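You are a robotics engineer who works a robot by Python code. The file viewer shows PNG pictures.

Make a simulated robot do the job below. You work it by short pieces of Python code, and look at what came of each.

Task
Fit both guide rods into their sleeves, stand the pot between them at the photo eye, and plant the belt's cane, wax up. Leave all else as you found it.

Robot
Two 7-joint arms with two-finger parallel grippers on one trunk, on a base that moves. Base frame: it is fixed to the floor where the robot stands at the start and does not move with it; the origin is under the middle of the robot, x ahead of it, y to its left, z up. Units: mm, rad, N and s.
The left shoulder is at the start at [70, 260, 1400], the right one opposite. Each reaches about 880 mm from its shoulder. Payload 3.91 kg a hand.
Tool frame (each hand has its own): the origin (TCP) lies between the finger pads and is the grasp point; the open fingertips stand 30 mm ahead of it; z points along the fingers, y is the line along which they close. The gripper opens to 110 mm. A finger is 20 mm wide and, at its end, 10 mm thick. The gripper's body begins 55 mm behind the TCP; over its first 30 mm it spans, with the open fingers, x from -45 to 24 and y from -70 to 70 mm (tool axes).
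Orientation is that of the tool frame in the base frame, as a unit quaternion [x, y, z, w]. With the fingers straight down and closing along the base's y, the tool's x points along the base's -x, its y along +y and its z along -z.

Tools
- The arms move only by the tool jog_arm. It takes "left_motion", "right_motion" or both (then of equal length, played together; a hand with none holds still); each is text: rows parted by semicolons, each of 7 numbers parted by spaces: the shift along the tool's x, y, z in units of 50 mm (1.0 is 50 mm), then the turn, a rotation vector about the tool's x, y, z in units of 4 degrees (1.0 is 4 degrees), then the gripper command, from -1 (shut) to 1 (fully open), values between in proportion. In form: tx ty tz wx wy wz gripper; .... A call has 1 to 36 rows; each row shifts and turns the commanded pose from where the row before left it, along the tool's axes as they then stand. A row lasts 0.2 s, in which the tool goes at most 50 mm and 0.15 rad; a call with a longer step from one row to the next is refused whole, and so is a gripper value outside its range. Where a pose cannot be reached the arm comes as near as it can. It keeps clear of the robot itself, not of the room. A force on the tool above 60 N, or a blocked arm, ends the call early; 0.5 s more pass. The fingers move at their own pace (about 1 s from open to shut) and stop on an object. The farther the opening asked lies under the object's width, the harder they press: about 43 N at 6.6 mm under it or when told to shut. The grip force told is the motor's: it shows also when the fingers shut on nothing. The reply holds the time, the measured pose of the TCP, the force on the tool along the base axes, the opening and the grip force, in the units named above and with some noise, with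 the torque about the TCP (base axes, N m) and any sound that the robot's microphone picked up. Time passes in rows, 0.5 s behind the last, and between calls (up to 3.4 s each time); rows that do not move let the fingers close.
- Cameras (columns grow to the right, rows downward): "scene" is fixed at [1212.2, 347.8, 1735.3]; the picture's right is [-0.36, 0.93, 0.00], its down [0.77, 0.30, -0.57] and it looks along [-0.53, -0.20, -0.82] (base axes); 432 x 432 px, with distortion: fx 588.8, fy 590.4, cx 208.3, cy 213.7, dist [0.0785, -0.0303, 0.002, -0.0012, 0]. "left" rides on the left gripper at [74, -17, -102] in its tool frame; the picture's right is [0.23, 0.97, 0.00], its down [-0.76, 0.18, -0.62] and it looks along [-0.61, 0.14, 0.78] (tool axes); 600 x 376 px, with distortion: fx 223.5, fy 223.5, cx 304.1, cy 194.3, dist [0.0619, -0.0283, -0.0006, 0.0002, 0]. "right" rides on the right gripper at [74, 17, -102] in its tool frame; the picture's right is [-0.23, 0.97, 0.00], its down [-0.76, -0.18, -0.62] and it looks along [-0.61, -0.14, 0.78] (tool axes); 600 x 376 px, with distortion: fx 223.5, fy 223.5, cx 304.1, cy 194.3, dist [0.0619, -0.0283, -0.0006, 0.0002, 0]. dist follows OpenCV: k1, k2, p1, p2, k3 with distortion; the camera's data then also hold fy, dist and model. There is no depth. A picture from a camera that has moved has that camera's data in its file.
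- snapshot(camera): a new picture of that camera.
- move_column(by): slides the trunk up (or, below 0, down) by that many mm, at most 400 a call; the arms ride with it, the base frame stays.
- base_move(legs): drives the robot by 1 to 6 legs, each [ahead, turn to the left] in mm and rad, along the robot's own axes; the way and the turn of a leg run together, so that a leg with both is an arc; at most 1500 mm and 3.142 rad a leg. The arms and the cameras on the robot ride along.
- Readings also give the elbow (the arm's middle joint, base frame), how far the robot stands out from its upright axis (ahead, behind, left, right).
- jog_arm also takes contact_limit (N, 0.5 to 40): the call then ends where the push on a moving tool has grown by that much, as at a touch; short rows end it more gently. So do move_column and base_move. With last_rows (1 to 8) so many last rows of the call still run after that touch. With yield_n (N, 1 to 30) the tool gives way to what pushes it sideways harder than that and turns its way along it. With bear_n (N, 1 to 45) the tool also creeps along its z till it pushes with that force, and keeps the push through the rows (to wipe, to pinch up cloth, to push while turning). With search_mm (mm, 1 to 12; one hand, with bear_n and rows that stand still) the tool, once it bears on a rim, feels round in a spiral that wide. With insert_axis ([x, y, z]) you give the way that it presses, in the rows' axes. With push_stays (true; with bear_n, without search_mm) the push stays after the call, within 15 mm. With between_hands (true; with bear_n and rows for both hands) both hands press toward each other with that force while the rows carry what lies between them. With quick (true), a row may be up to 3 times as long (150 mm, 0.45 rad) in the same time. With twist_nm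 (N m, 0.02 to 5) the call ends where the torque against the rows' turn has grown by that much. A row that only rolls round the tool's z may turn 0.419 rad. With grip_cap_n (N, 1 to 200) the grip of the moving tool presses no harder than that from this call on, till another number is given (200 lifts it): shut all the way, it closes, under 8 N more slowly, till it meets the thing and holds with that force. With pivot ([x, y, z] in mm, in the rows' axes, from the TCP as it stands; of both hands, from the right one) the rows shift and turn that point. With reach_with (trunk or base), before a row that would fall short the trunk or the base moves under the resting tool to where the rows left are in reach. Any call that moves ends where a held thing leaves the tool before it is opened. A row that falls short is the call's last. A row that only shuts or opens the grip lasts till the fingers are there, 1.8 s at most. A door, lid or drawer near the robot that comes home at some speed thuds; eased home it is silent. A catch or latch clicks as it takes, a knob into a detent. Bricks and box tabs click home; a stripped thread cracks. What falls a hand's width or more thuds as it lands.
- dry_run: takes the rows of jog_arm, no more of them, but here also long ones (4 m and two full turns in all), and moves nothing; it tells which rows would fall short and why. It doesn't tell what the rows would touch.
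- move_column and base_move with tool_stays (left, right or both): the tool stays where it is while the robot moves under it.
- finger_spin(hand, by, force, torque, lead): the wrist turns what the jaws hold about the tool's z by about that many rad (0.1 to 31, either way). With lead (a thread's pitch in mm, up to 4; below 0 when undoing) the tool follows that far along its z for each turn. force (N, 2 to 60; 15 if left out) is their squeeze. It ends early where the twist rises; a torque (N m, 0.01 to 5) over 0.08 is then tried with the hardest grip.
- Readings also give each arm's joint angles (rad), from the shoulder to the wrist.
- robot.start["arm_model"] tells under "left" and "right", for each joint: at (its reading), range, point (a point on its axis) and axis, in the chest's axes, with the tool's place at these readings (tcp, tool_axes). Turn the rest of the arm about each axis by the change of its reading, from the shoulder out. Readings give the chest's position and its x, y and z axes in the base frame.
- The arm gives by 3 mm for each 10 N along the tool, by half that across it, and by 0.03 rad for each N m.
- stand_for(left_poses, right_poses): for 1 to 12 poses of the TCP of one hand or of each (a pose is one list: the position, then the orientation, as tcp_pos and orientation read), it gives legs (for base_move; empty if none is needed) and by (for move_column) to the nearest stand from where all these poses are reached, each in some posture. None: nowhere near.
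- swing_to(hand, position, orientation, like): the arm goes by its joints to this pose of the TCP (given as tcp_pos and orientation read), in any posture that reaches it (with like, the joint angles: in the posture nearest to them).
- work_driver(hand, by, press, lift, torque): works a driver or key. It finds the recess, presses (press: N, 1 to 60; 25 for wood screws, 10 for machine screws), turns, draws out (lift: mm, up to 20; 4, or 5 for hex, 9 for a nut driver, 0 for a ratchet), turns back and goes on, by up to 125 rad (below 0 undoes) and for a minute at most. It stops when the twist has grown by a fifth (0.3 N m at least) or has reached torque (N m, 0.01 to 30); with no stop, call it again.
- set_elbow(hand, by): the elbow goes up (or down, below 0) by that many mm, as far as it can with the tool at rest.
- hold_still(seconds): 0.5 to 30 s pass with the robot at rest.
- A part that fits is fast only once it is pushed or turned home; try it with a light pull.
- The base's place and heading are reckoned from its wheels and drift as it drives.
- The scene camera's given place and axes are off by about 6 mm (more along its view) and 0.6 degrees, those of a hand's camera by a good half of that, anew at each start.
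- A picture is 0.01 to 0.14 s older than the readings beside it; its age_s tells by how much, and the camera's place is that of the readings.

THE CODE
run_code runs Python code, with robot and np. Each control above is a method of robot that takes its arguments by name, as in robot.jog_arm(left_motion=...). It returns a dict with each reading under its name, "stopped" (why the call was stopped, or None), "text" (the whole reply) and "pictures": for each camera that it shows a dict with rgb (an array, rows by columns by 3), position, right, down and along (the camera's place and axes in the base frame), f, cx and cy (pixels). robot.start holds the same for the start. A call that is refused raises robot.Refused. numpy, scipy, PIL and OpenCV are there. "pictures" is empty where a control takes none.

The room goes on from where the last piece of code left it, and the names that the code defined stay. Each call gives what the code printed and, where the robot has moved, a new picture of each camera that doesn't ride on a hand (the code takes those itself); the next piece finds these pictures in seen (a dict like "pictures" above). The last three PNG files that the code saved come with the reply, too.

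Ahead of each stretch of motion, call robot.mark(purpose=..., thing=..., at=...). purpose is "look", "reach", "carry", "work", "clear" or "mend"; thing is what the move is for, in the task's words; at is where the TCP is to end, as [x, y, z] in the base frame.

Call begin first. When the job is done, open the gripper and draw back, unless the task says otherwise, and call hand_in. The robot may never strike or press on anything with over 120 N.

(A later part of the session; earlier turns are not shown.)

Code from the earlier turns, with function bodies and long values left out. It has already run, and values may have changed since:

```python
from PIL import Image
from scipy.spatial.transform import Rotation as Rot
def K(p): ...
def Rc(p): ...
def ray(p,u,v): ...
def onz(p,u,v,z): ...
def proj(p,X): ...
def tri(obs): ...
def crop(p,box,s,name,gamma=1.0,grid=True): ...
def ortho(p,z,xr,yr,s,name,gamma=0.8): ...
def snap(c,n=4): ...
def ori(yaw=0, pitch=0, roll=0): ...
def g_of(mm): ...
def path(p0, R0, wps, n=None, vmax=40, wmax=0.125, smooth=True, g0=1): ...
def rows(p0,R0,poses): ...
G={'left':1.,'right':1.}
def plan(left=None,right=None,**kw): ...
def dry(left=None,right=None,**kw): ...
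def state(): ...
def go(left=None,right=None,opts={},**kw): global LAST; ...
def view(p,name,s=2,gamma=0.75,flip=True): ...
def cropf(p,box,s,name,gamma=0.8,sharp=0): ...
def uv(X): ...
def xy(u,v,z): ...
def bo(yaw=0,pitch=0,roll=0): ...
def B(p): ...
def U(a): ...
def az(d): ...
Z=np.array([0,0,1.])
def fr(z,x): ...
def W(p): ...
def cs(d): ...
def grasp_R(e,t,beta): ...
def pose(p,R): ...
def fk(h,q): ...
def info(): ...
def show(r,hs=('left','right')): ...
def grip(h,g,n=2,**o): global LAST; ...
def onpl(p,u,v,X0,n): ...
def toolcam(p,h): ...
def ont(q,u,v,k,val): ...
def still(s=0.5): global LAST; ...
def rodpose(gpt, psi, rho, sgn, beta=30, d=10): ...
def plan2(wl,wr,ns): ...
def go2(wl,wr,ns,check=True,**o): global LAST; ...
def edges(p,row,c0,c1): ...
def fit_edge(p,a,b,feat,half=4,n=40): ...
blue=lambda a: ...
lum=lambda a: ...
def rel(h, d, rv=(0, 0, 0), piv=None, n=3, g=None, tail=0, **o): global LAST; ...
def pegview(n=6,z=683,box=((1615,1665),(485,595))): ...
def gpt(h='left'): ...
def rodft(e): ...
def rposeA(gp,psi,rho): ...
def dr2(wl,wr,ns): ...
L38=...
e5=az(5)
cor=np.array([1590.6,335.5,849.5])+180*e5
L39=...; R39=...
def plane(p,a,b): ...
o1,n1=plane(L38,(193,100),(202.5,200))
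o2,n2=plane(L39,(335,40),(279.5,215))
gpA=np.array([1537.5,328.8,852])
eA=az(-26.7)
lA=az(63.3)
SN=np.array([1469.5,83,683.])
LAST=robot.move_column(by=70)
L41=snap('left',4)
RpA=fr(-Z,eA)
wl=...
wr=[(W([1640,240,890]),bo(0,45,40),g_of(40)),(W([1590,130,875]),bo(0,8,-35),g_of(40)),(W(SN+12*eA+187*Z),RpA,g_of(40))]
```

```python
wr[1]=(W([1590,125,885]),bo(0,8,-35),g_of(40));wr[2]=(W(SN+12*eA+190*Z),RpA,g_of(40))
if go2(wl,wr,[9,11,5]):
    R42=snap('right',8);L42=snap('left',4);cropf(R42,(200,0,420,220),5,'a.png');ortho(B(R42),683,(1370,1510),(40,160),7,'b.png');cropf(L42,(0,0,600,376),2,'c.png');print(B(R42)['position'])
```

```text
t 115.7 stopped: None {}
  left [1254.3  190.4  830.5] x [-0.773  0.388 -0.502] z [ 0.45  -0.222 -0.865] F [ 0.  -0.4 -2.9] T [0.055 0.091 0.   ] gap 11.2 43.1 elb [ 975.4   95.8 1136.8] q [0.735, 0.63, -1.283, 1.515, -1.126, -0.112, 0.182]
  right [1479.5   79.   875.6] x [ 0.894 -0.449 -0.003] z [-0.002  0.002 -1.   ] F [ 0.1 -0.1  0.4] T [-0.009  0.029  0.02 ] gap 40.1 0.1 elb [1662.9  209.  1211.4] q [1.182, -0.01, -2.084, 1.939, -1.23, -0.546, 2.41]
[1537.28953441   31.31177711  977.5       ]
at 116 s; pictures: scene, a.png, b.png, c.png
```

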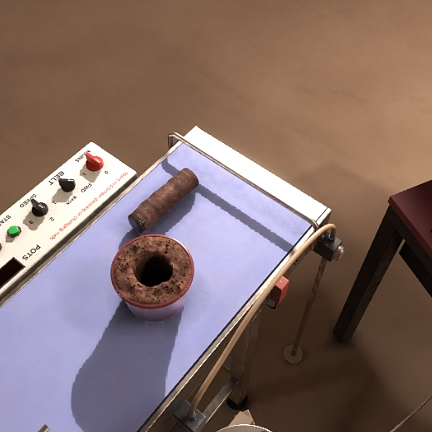

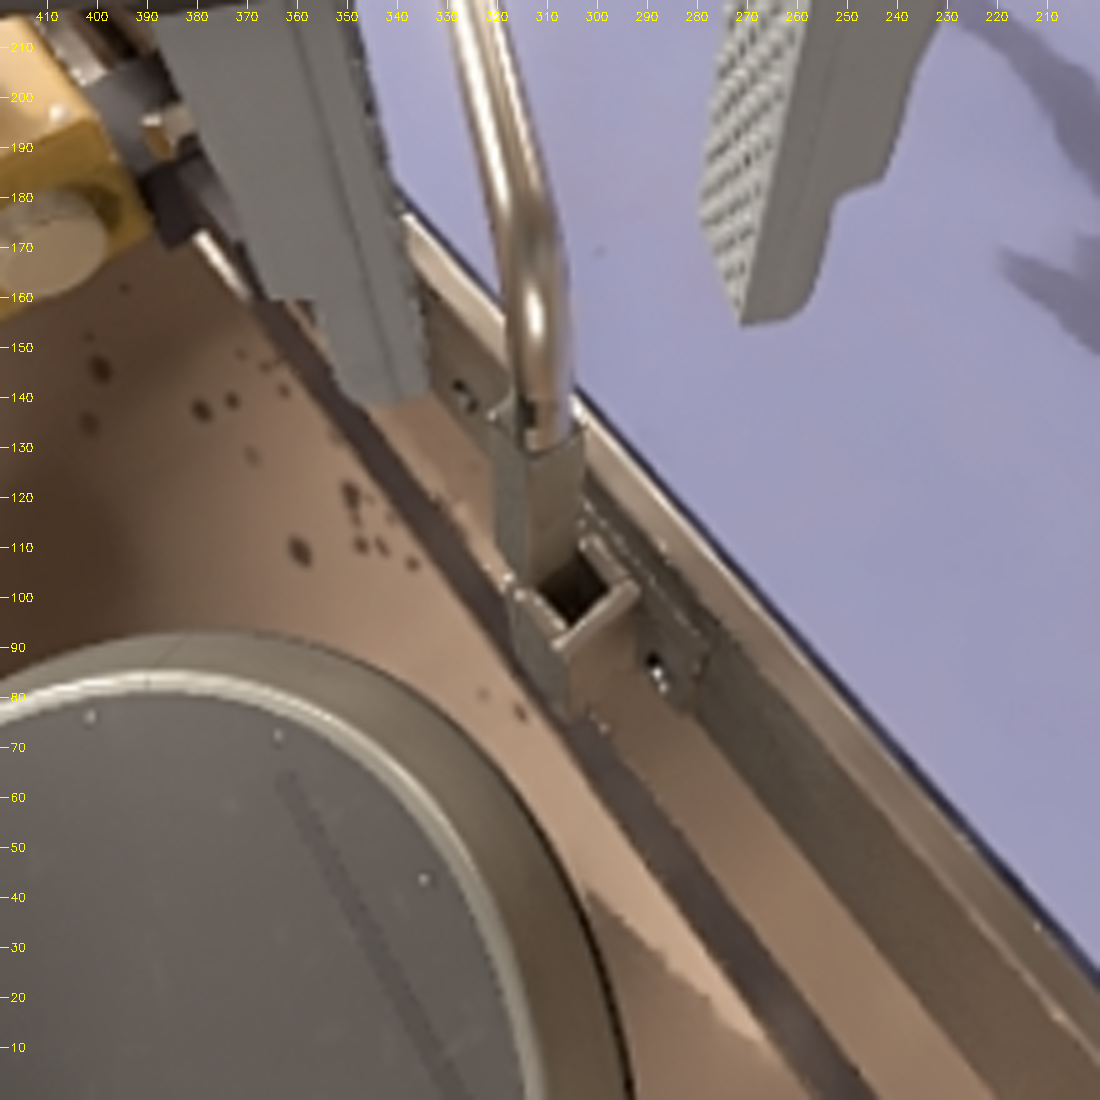

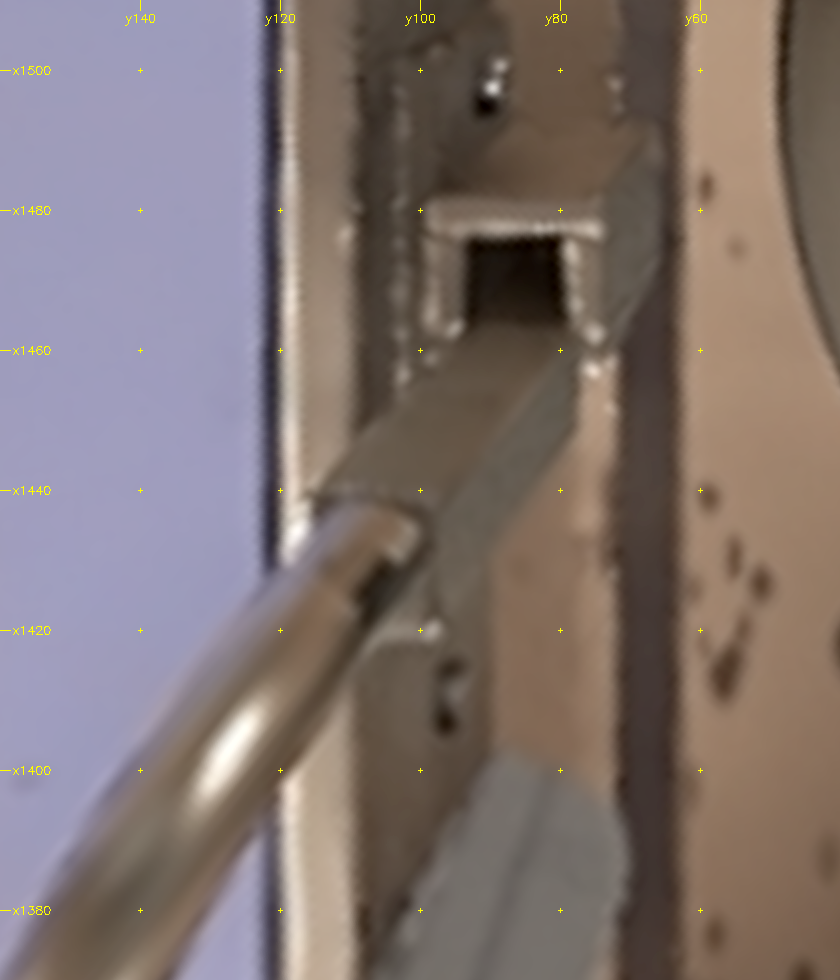

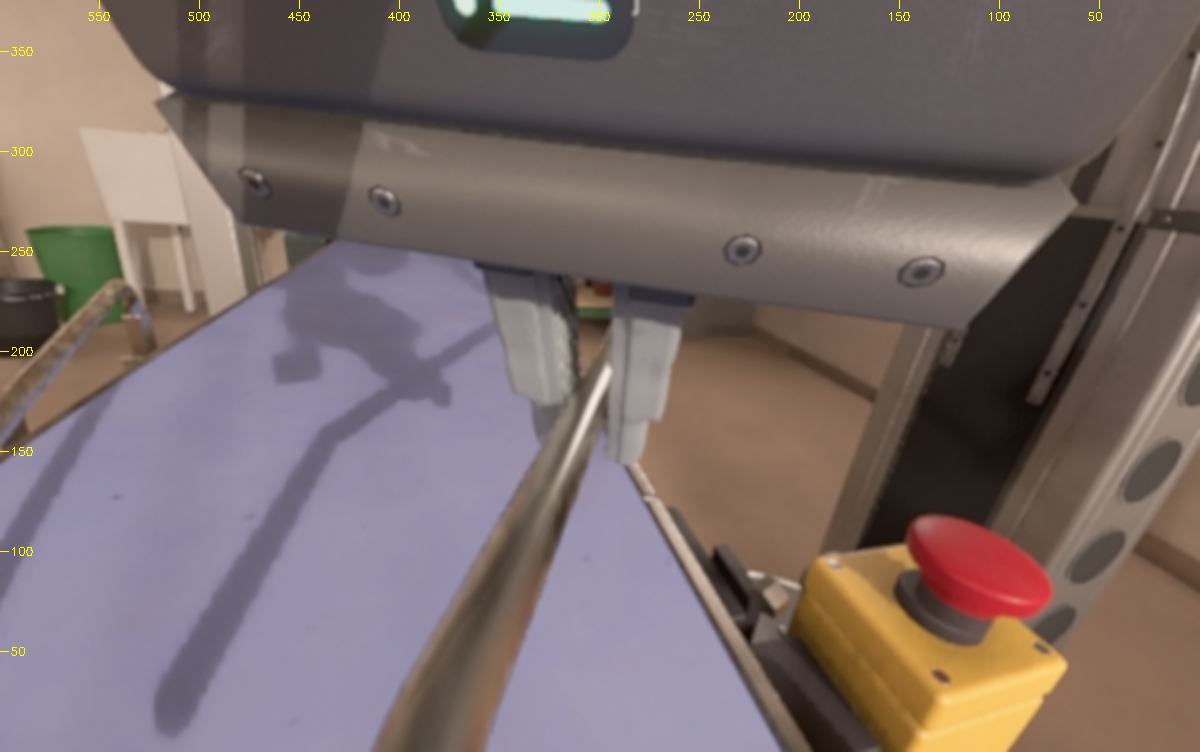

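```python
def rel2(L=None,R=None,n=4,tail=0,check=False,**o):
    global LAST
    a={}
    for h,m in (('left',L),('right',R)):
        if m is None: continue
        p,Rr=state()[h];g=m.get('g',G[h]);pv=p if m.get('piv') is None else W(m['piv']);ps=[]
        for i in list(range(1,n+1))+[n]*tail:
            Q=Rot.from_rotvec(W(np.radians(m.get('rv',(0,0,0))))*i/n);ps.append((pv+Q.apply(p-pv)+W(m['d'])*i/n,Q*Rr,g))
        a[h+'_motion']=rows(p,Rr,ps)
    if check: print(robot.dry_run(**a)['text']);return
    LAST=robot.jog_arm(**a,**o)
    for h,m in (('left',L),('right',R)):
        if m is not None: G[h]=m.get('g',G[h])
    show(LAST);return LAST
rel2(dict(d=[5,6,-95]),dict(d=[0,2,-150]),n=8,check=True)
robot.mark(purpose='work',thing='short guide rod into the near sleeve',at=W([1260,195,760]).round().tolist())
rel2(dict(d=[5,6,-17],rv=[1.3,0,0],piv=[1465,80,714]),dict(d=[-3,3.5,-68]),n=6)
R43=snap('right',10);cropf(R43,(250,70,370,220),7,'a.png');ortho(B(R43),683,(1410,1495),(60,135),12,'b.png');print(B(R43)['position'])
```

```text
every row is in reach
t 117.4 stopped: None {}
  left [1260.8  192.5  815.6] x [-0.773  0.4   -0.493] z [ 0.447 -0.208 -0.87 ] F [-0.2 -0.5 -2.4] T [0.08 0.11 0.  ] gap 11.2 42.6 elb [ 981.7   94.7 1130.9] q [0.721, 0.607, -1.293, 1.473, -1.091, -0.127, 0.143]
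  right [1477.    81.4  805.1] x [ 0.894 -0.449 -0.002] z [-0.002  0.    -1.   ] F [0.3 0.2 0.8] T [-0.035  0.01   0.01 ] gap 40.1 0.2 elb [1670.7  184.6 1170.7] q [1.051, 0.005, -2.133, 1.71, -1.08, -0.592, 2.159]
[1534.81417785   33.76994918  907.6       ]
at 117 s; pictures: scene, a.png, b.png
```

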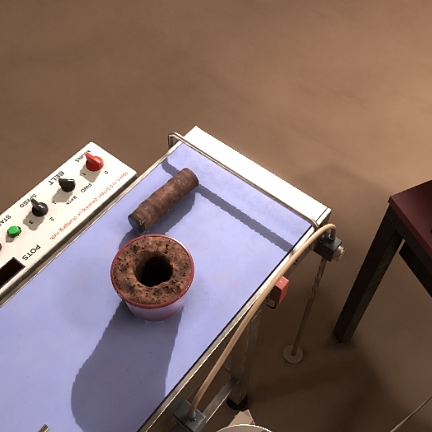

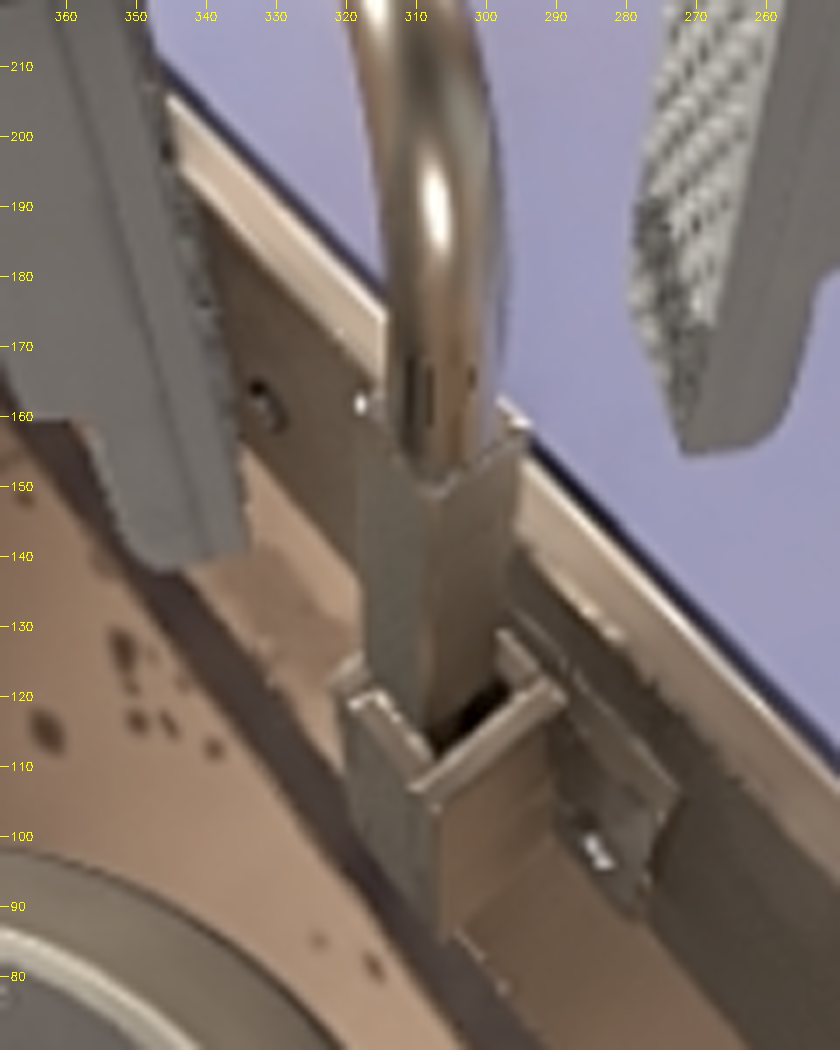

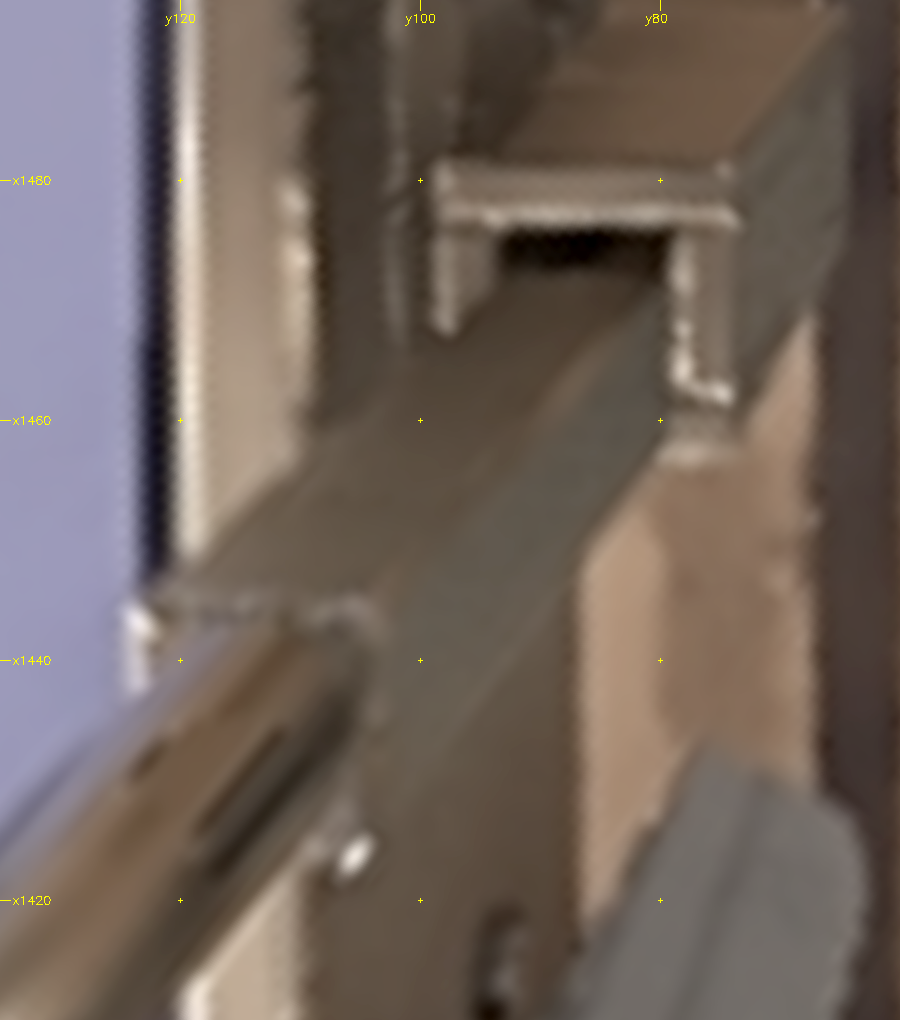

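```python
rel('left',[0.8,2.4,-7],rv=[1.6,0,1.5],piv=[1468.3,84,693],n=4)
def pegA():
    p=snap('right',10);ortho(B(p),683,(1410,1495),(60,135),12,'b.png',0.65);return p
R44=pegA()
```

```text
t 118.4 stopped: None {}
  left [1257.5  186.2  812.6] x [-0.78   0.399 -0.482] z [ 0.454 -0.169 -0.875] F [ 0.5  0.2 -3. ] T [ 0.077  0.119 -0.02 ] gap 11.2 43.5 elb [ 973.5   84.  1125.1] q [0.688, 0.634, -1.285, 1.518, -1.045, -0.168, 0.147]
at 118 s; pictures: scene, b.png
```

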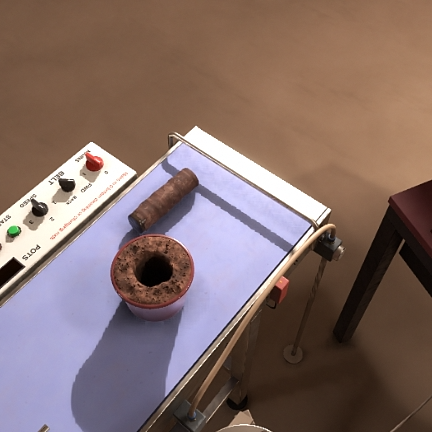

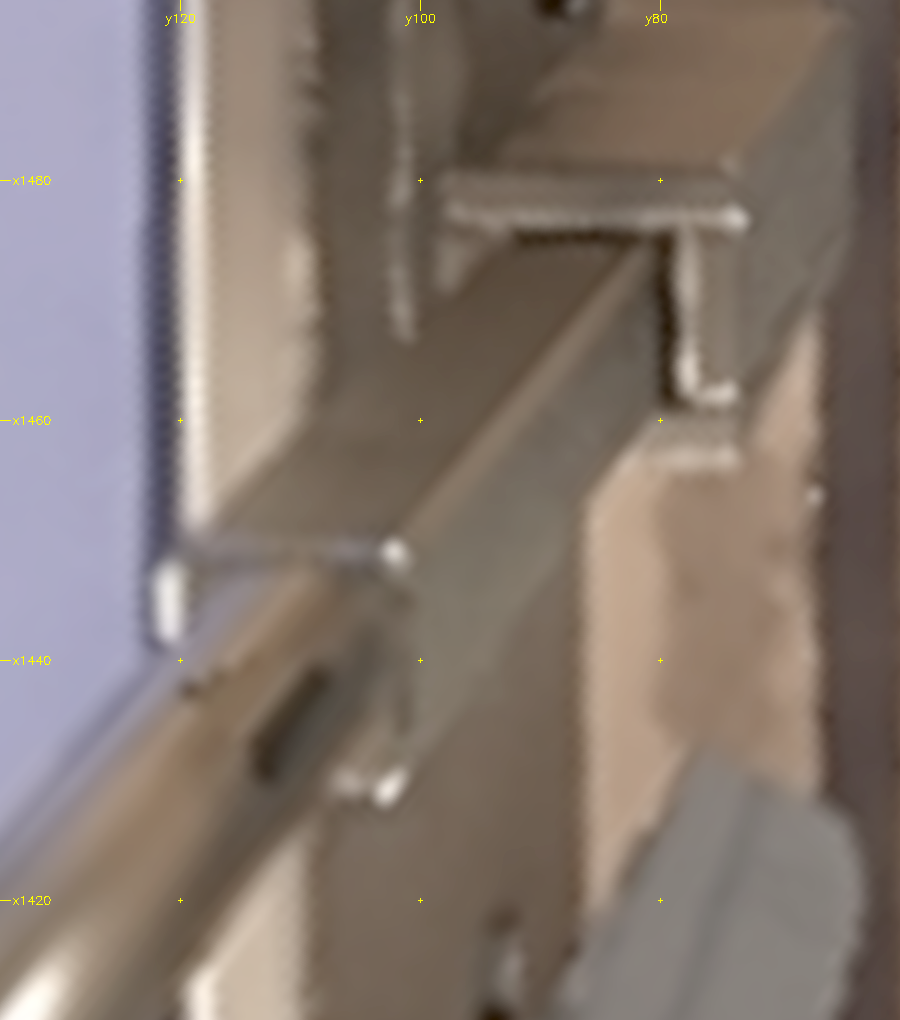

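```python
rel('left',[0.4,-0.9,-6],n=4);rodft(eA)
R45=pegA()
```

```text
t 119.6 stopped: None {}
  left [1259.4  186.3  807.4] x [-0.779  0.391 -0.491] z [ 0.463 -0.169 -0.87 ] F [-1.4 -0.  -1.7] T [-0.107 -0.255 -0.09 ] gap 11.2 43.4 elb [ 974.6   82.1 1125.5] q [0.677, 0.628, -1.285, 1.499, -1.031, -0.159, 0.133]
   F e,l,z [-1.2 -0.6 -1.7] T e,l,z [ 0.019 -0.276 -0.09 ]
at 120 s; pictures: scene, b.png
```

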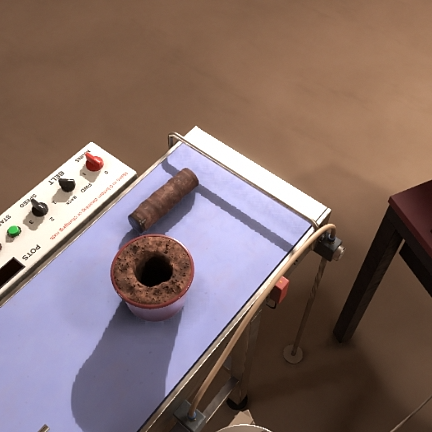

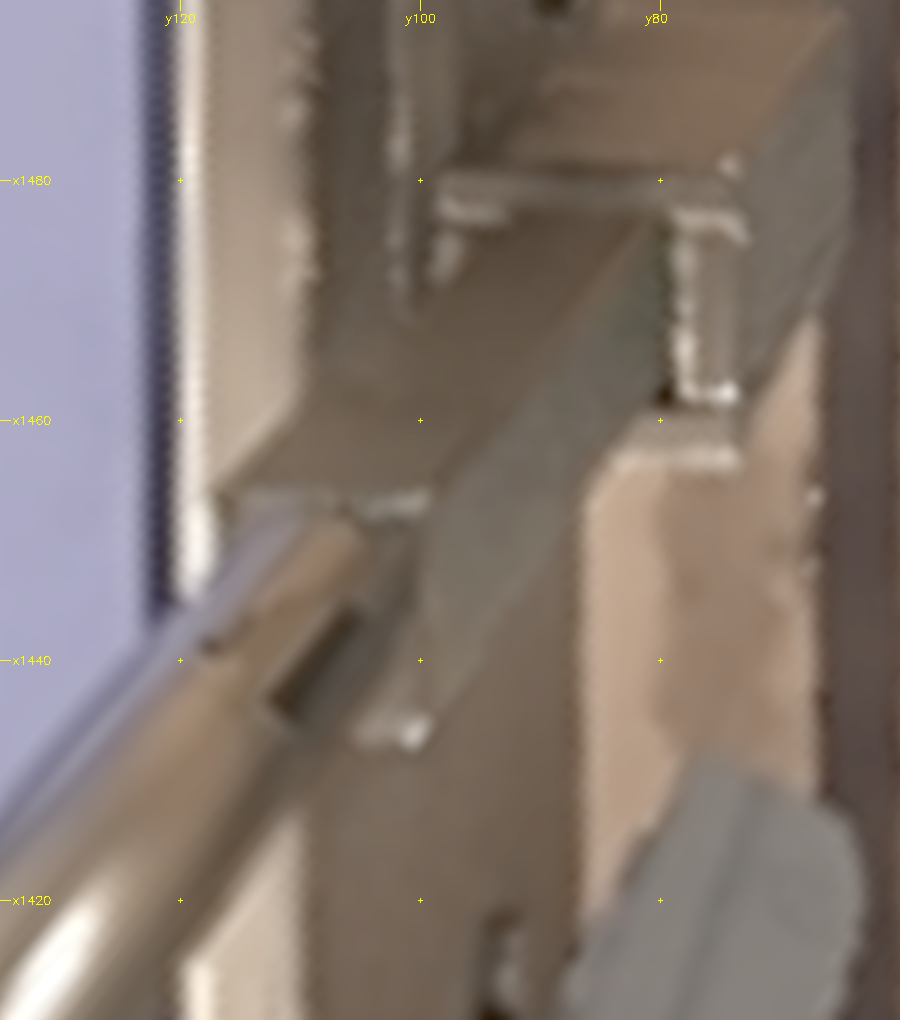

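```python
rel('left',[-2.8,-0.3,0],n=6);rodft(eA)
R46=pegA()
```

```text
t 121.0 stopped: None {}
  left [1255.6  186.9  807. ] x [-0.781  0.39  -0.489] z [ 0.462 -0.167 -0.871] F [ 0.  -0.1 -1.1] T [-0.065 -0.158 -0.04 ] gap 11.2 42.9 elb [ 975.3   82.3 1122.8] q [0.679, 0.632, -1.285, 1.496, -1.031, -0.155, 0.127]
   F e,l,z [ 0.1 -0.1 -1.1] T e,l,z [ 0.013 -0.17  -0.04 ]
at 121 s; pictures: scene, b.png
```

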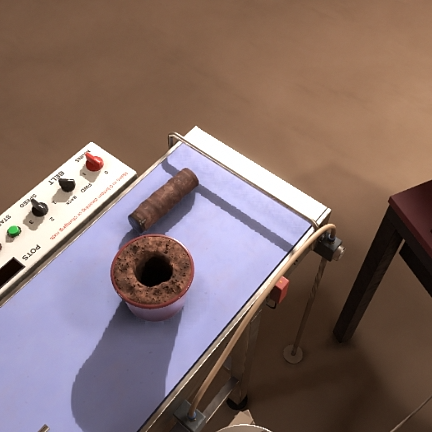

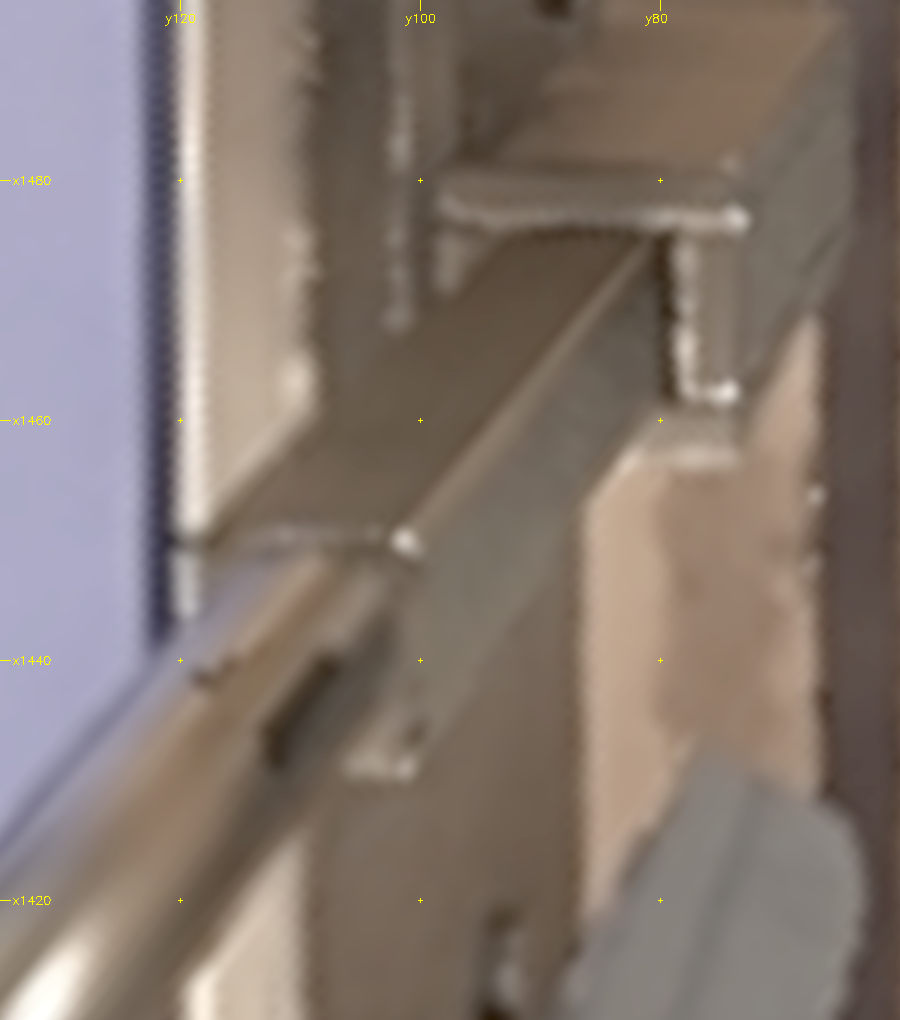

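```python
rel('left',[0.4,-2.4,0],n=6);rodft(eA)
R47=pegA()
```

```text
t 122.7 stopped: None {}
  left [1255.6  184.3  805.6] x [-0.785  0.39  -0.48 ] z [ 0.455 -0.163 -0.876] F [ 0.9 -0.  -3. ] T [ 0.13  -0.011  0.17 ] gap 11.2 42.8 elb [ 972.3   82.2 1122.1] q [0.672, 0.635, -1.285, 1.51, -1.026, -0.173, 0.134]
   F e,l,z [ 0.8  0.3 -3. ] T e,l,z [0.121 0.049 0.17 ]
at 123 s; pictures: scene, b.png
```

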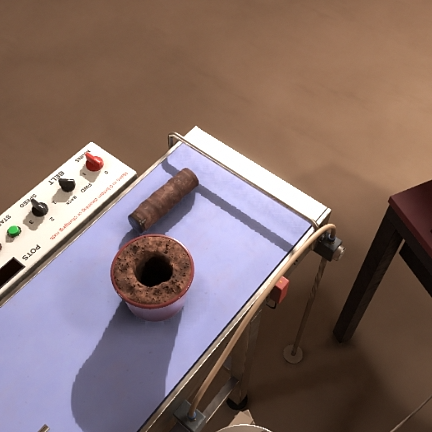

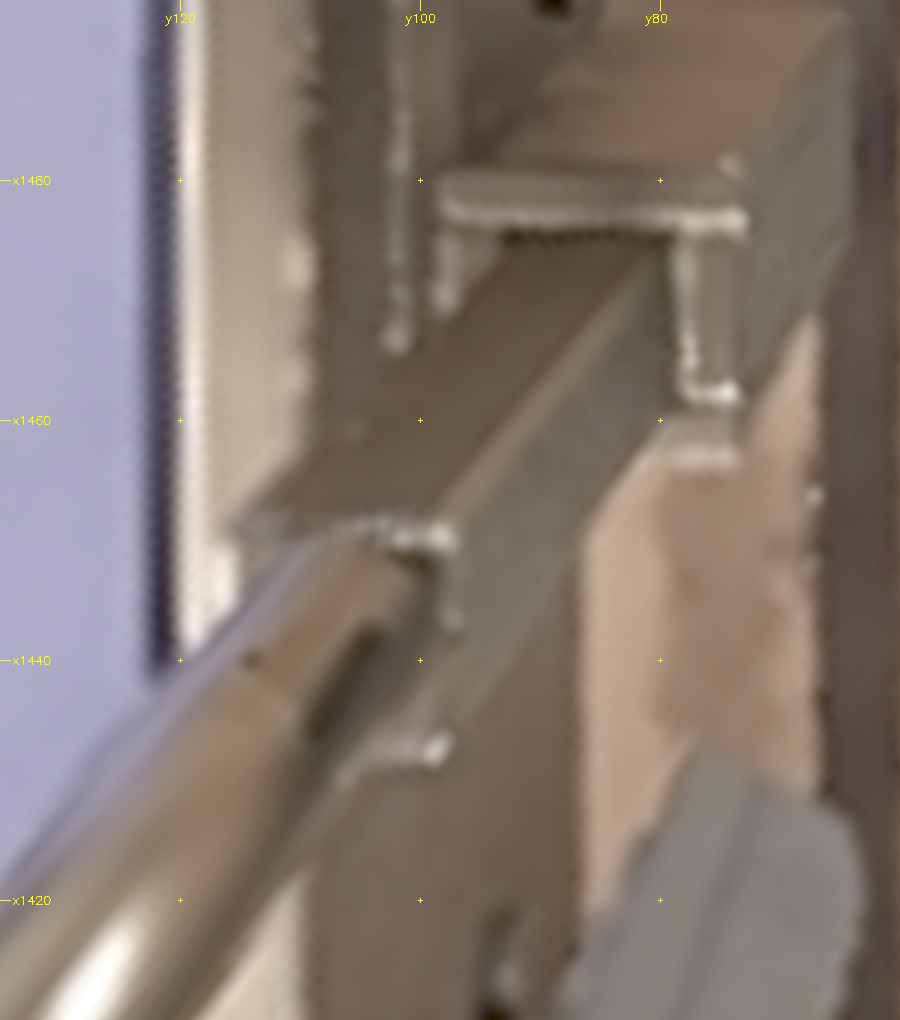

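```python
rel2(dict(d=1.2*lA+0.4*eA-16*Z,rv=0.8*lA,piv=gpt()),dict(d=-14*eA+1.0*lA-32*Z),n=8);rodft(eA)
R48=pegA();cropf(R48,(230,70,390,240),6,'a.png');print(B(R48)['position'])
```

```text
t 124.7 stopped: None {}
  left [1257.7  185.4  790.7] x [-0.788  0.393 -0.473] z [ 0.445 -0.167 -0.88 ] F [ 0.3  0.4 -2. ] T [0.07  0.012 0.02 ] gap 11.2 43.7 elb [ 984.3   79.3 1118.3] q [0.665, 0.607, -1.299, 1.447, -1.009, -0.171, 0.098]
  right [1464.4   87.8  773.6] x [ 0.894 -0.449 -0.002] z [-0.002  0.    -1.   ] F [-0.6  0.6 -0.4] T [-0.006  0.019  0.   ] gap 40.1 0.0 elb [1660.6  173.3 1155.4] q [1.004, -0.028, -2.162, 1.566, -0.993, -0.564, 2.053]
   F e,l,z [ 0.1  0.5 -2. ] T e,l,z [0.057 0.042 0.02 ]
[1523.48952357   40.20051722  877.        ]
at 125 s; pictures: scene, b.png, a.png
```

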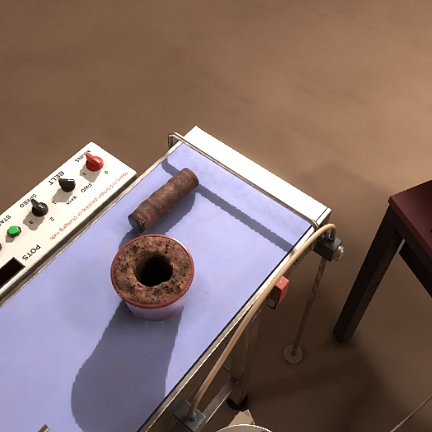

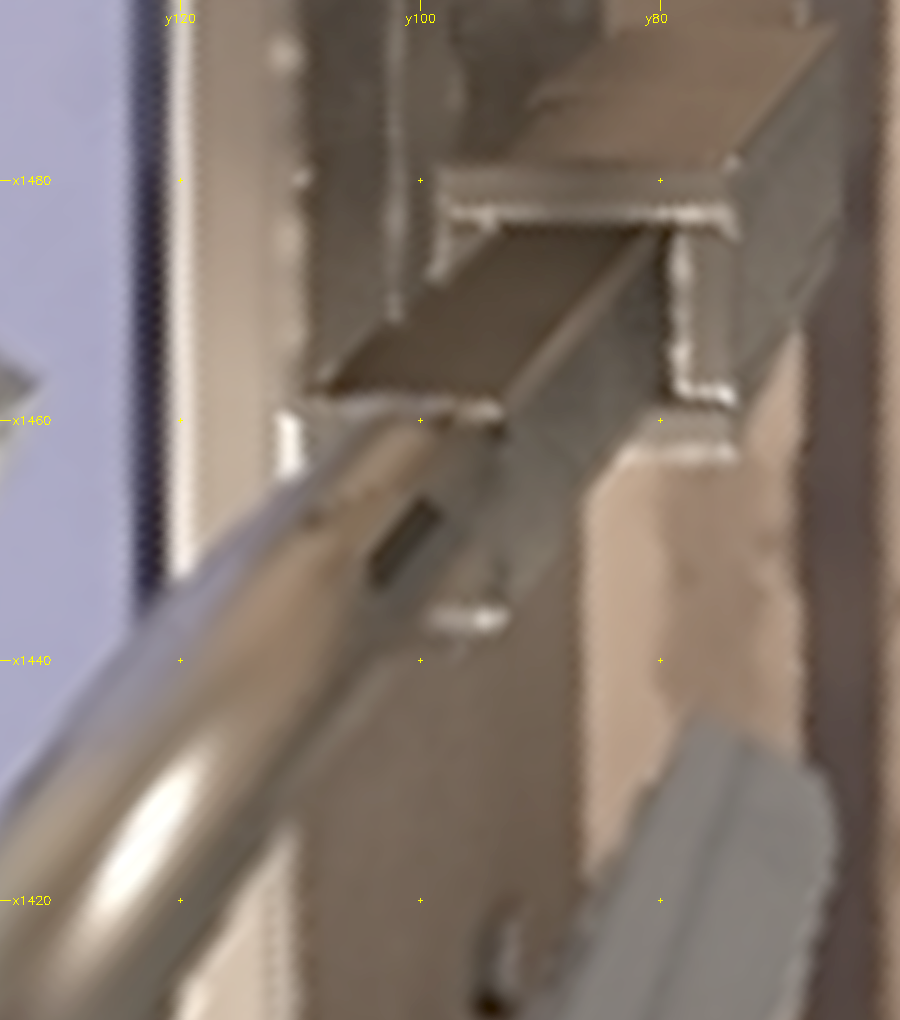

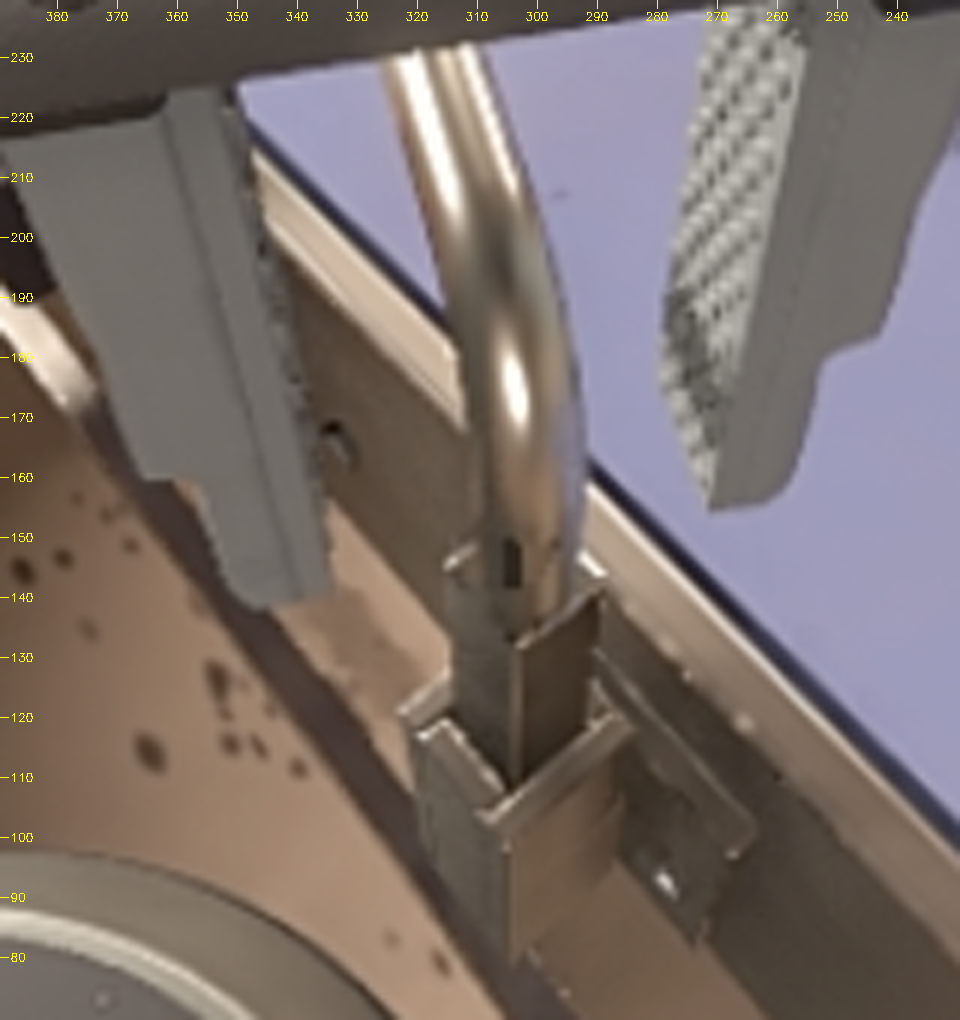

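```python
rel('right',-7*eA+1.2*lA+6.5*Z,n=2,g=g_of(26))
grip('right',-1)
if 8<LAST['right_finger_gap']<14:
    grip('left',g_of(40),1)
    R49=snap('right',4)
    rel('right',[0,0,-25],n=8,contact_limit=35)
    R50=pegA()
    a=[cropf(p,(260,70,360,240),6,'a.png') for p in (R49,R50)];Image.fromarray(np.hstack(a)).save('a.png')
```

```text
t 125.5 stopped: None {}
  right [1460.4   93.3  781.2] x [ 0.894 -0.449 -0.002] z [-0.002  0.    -1.   ] F [1.4 1.1 0.3] T [-0.006  0.019 -0.01 ] gap 26.2 0.0 elb [1653.7  173.3 1154.5] q [1.016, -0.038, -2.15, 1.564, -1.011, -0.552, 2.059]
t 126.5 stopped: None {'left_mean force': [1.3, -0.29, -2.51], 'right_mean force': [-0.16, -0.28, 0.14]}
  right [1460.    93.2  781.1] x [ 0.896 -0.443  0.   ] z [ 0. -0. -1.] F [ 0.3 -1.3  0. ] T [-0.013 -0.088  0.23 ] gap 11.7 42.6 elb [1656.5  178.  1156. ] q [1.016, -0.04, -2.152, 1.562, -1.011, -0.55, 2.054]
t 127.3 stopped: None {'left_mean force': [0.24, 0.34, -0.57], 'right_mean force': [-2.07, 0.84, 0.11]}
  left [1257.7  185.7  790.7] x [-0.793  0.396 -0.464] z [ 0.439 -0.159 -0.885] F [-0.3 -0.8 -0.2] T [-0.006 -0.013  0.02 ] gap 40.2 0.0 elb [ 983.3   80.2 1116.8] q [0.665, 0.607, -1.3, 1.454, -1.007, -0.183, 0.101]
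t 129.2 stopped: None {}
  right [1457.    92.5  756.9] x [ 0.895 -0.446 -0.003] z [-0.002  0.002 -1.   ] F [-4.7 -0.1  2.3] T [ 0.072 -0.061  0.09 ] gap 11.6 43.1 elb [1649.1  165.  1145.3] q [0.972, -0.047, -2.168, 1.475, -0.951, -0.546, 1.981]
at 129 s; pictures: scene, b.png, a.png
```

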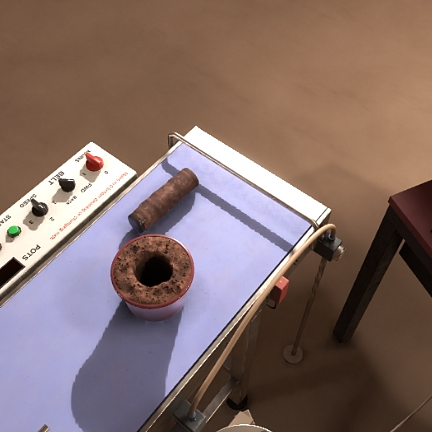

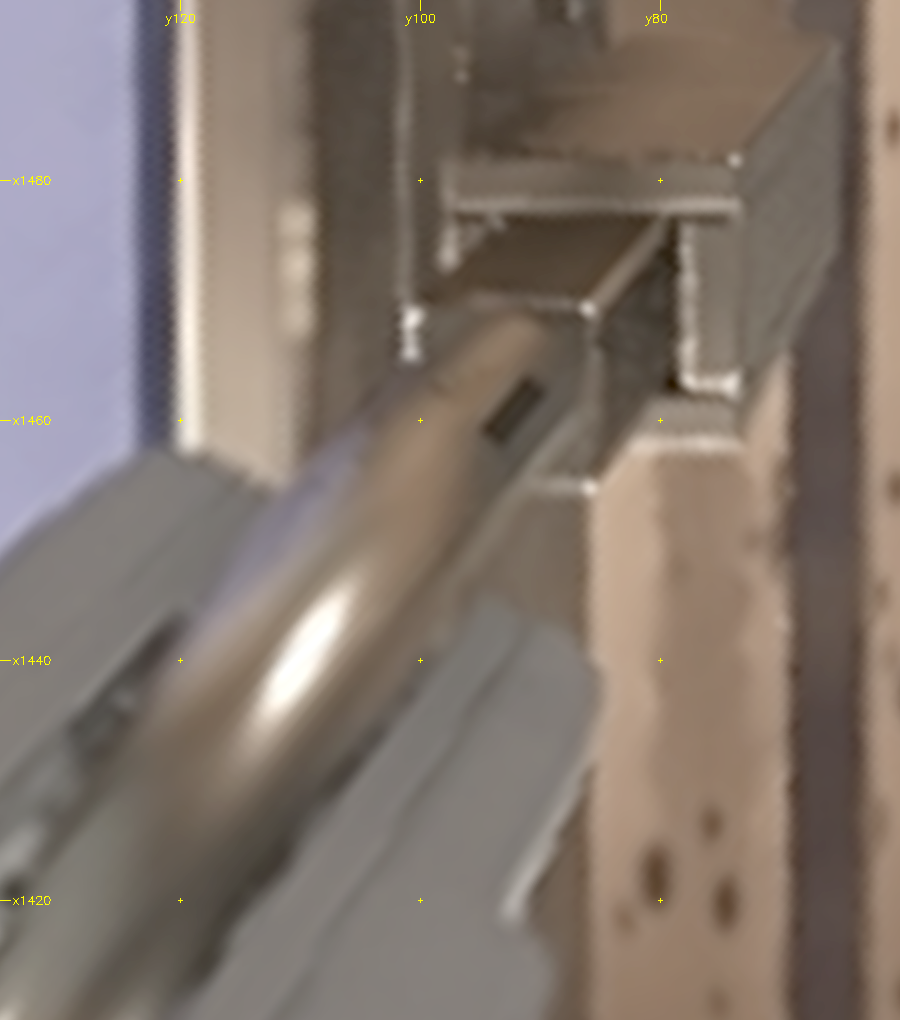

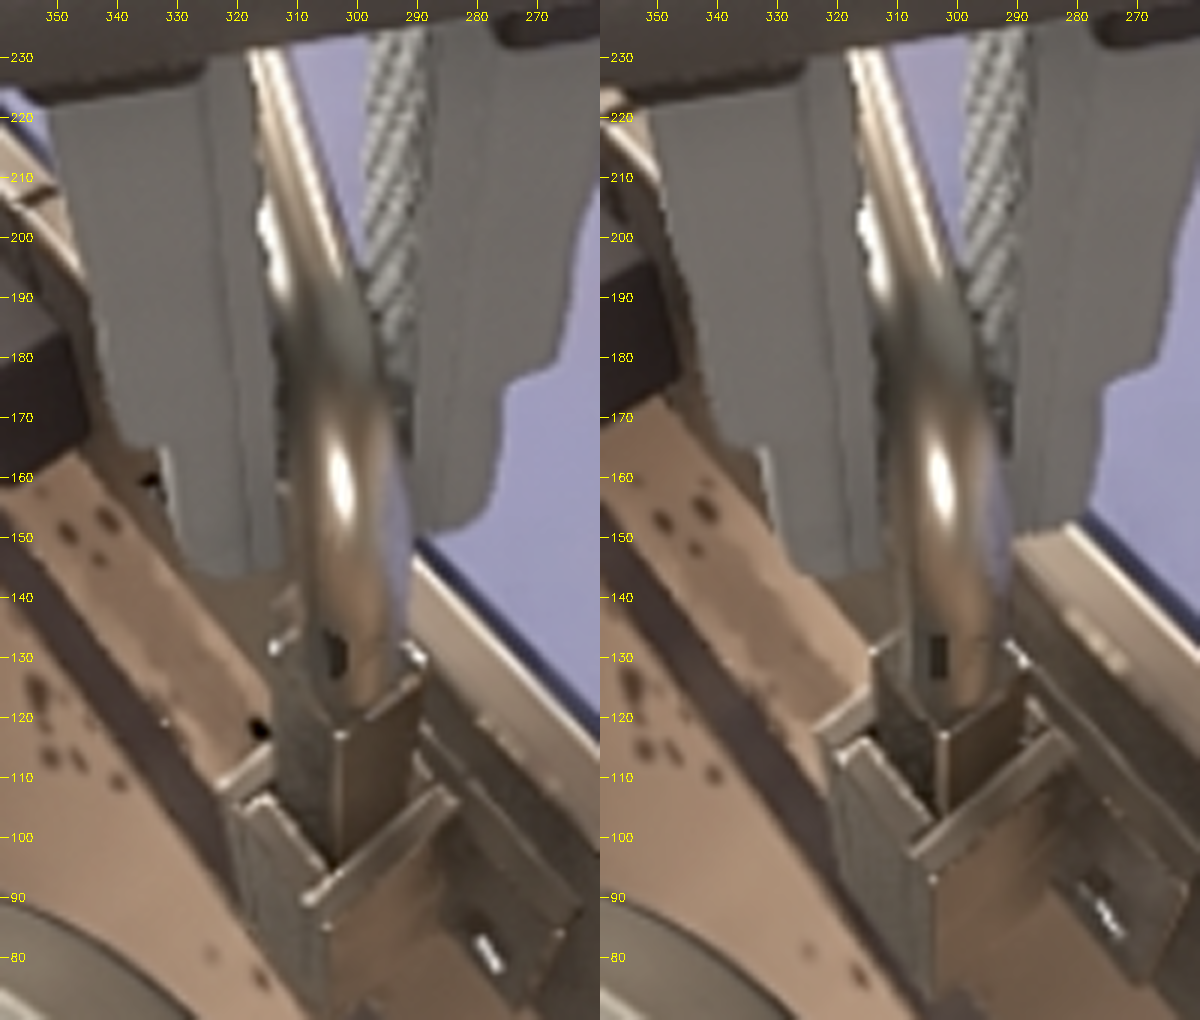

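```python
rel('right',[-0.5,0,-24],n=12,contact_limit=18)
R51=pegA();cropf(R51,(240,60,380,240),6,'a.png');L51=snap('left',4);cropf(L51,(0,0,600,376),2,'c.png');
```

```text
t 132.0 stopped: None {}
  right [1457.6   91.5  737.8] x [ 0.895 -0.446 -0.001] z [ 0.     0.002 -1.   ] F [-2.  -0.9 16.8] T [-0.005 -0.149  0.09 ] gap 11.6 43.5 elb [1651.6  154.2 1127.3] q [0.918, -0.042, -2.147, 1.391, -0.923, -0.552, 1.892]
at 132 s; pictures: scene, b.png, a.png, c.png
```

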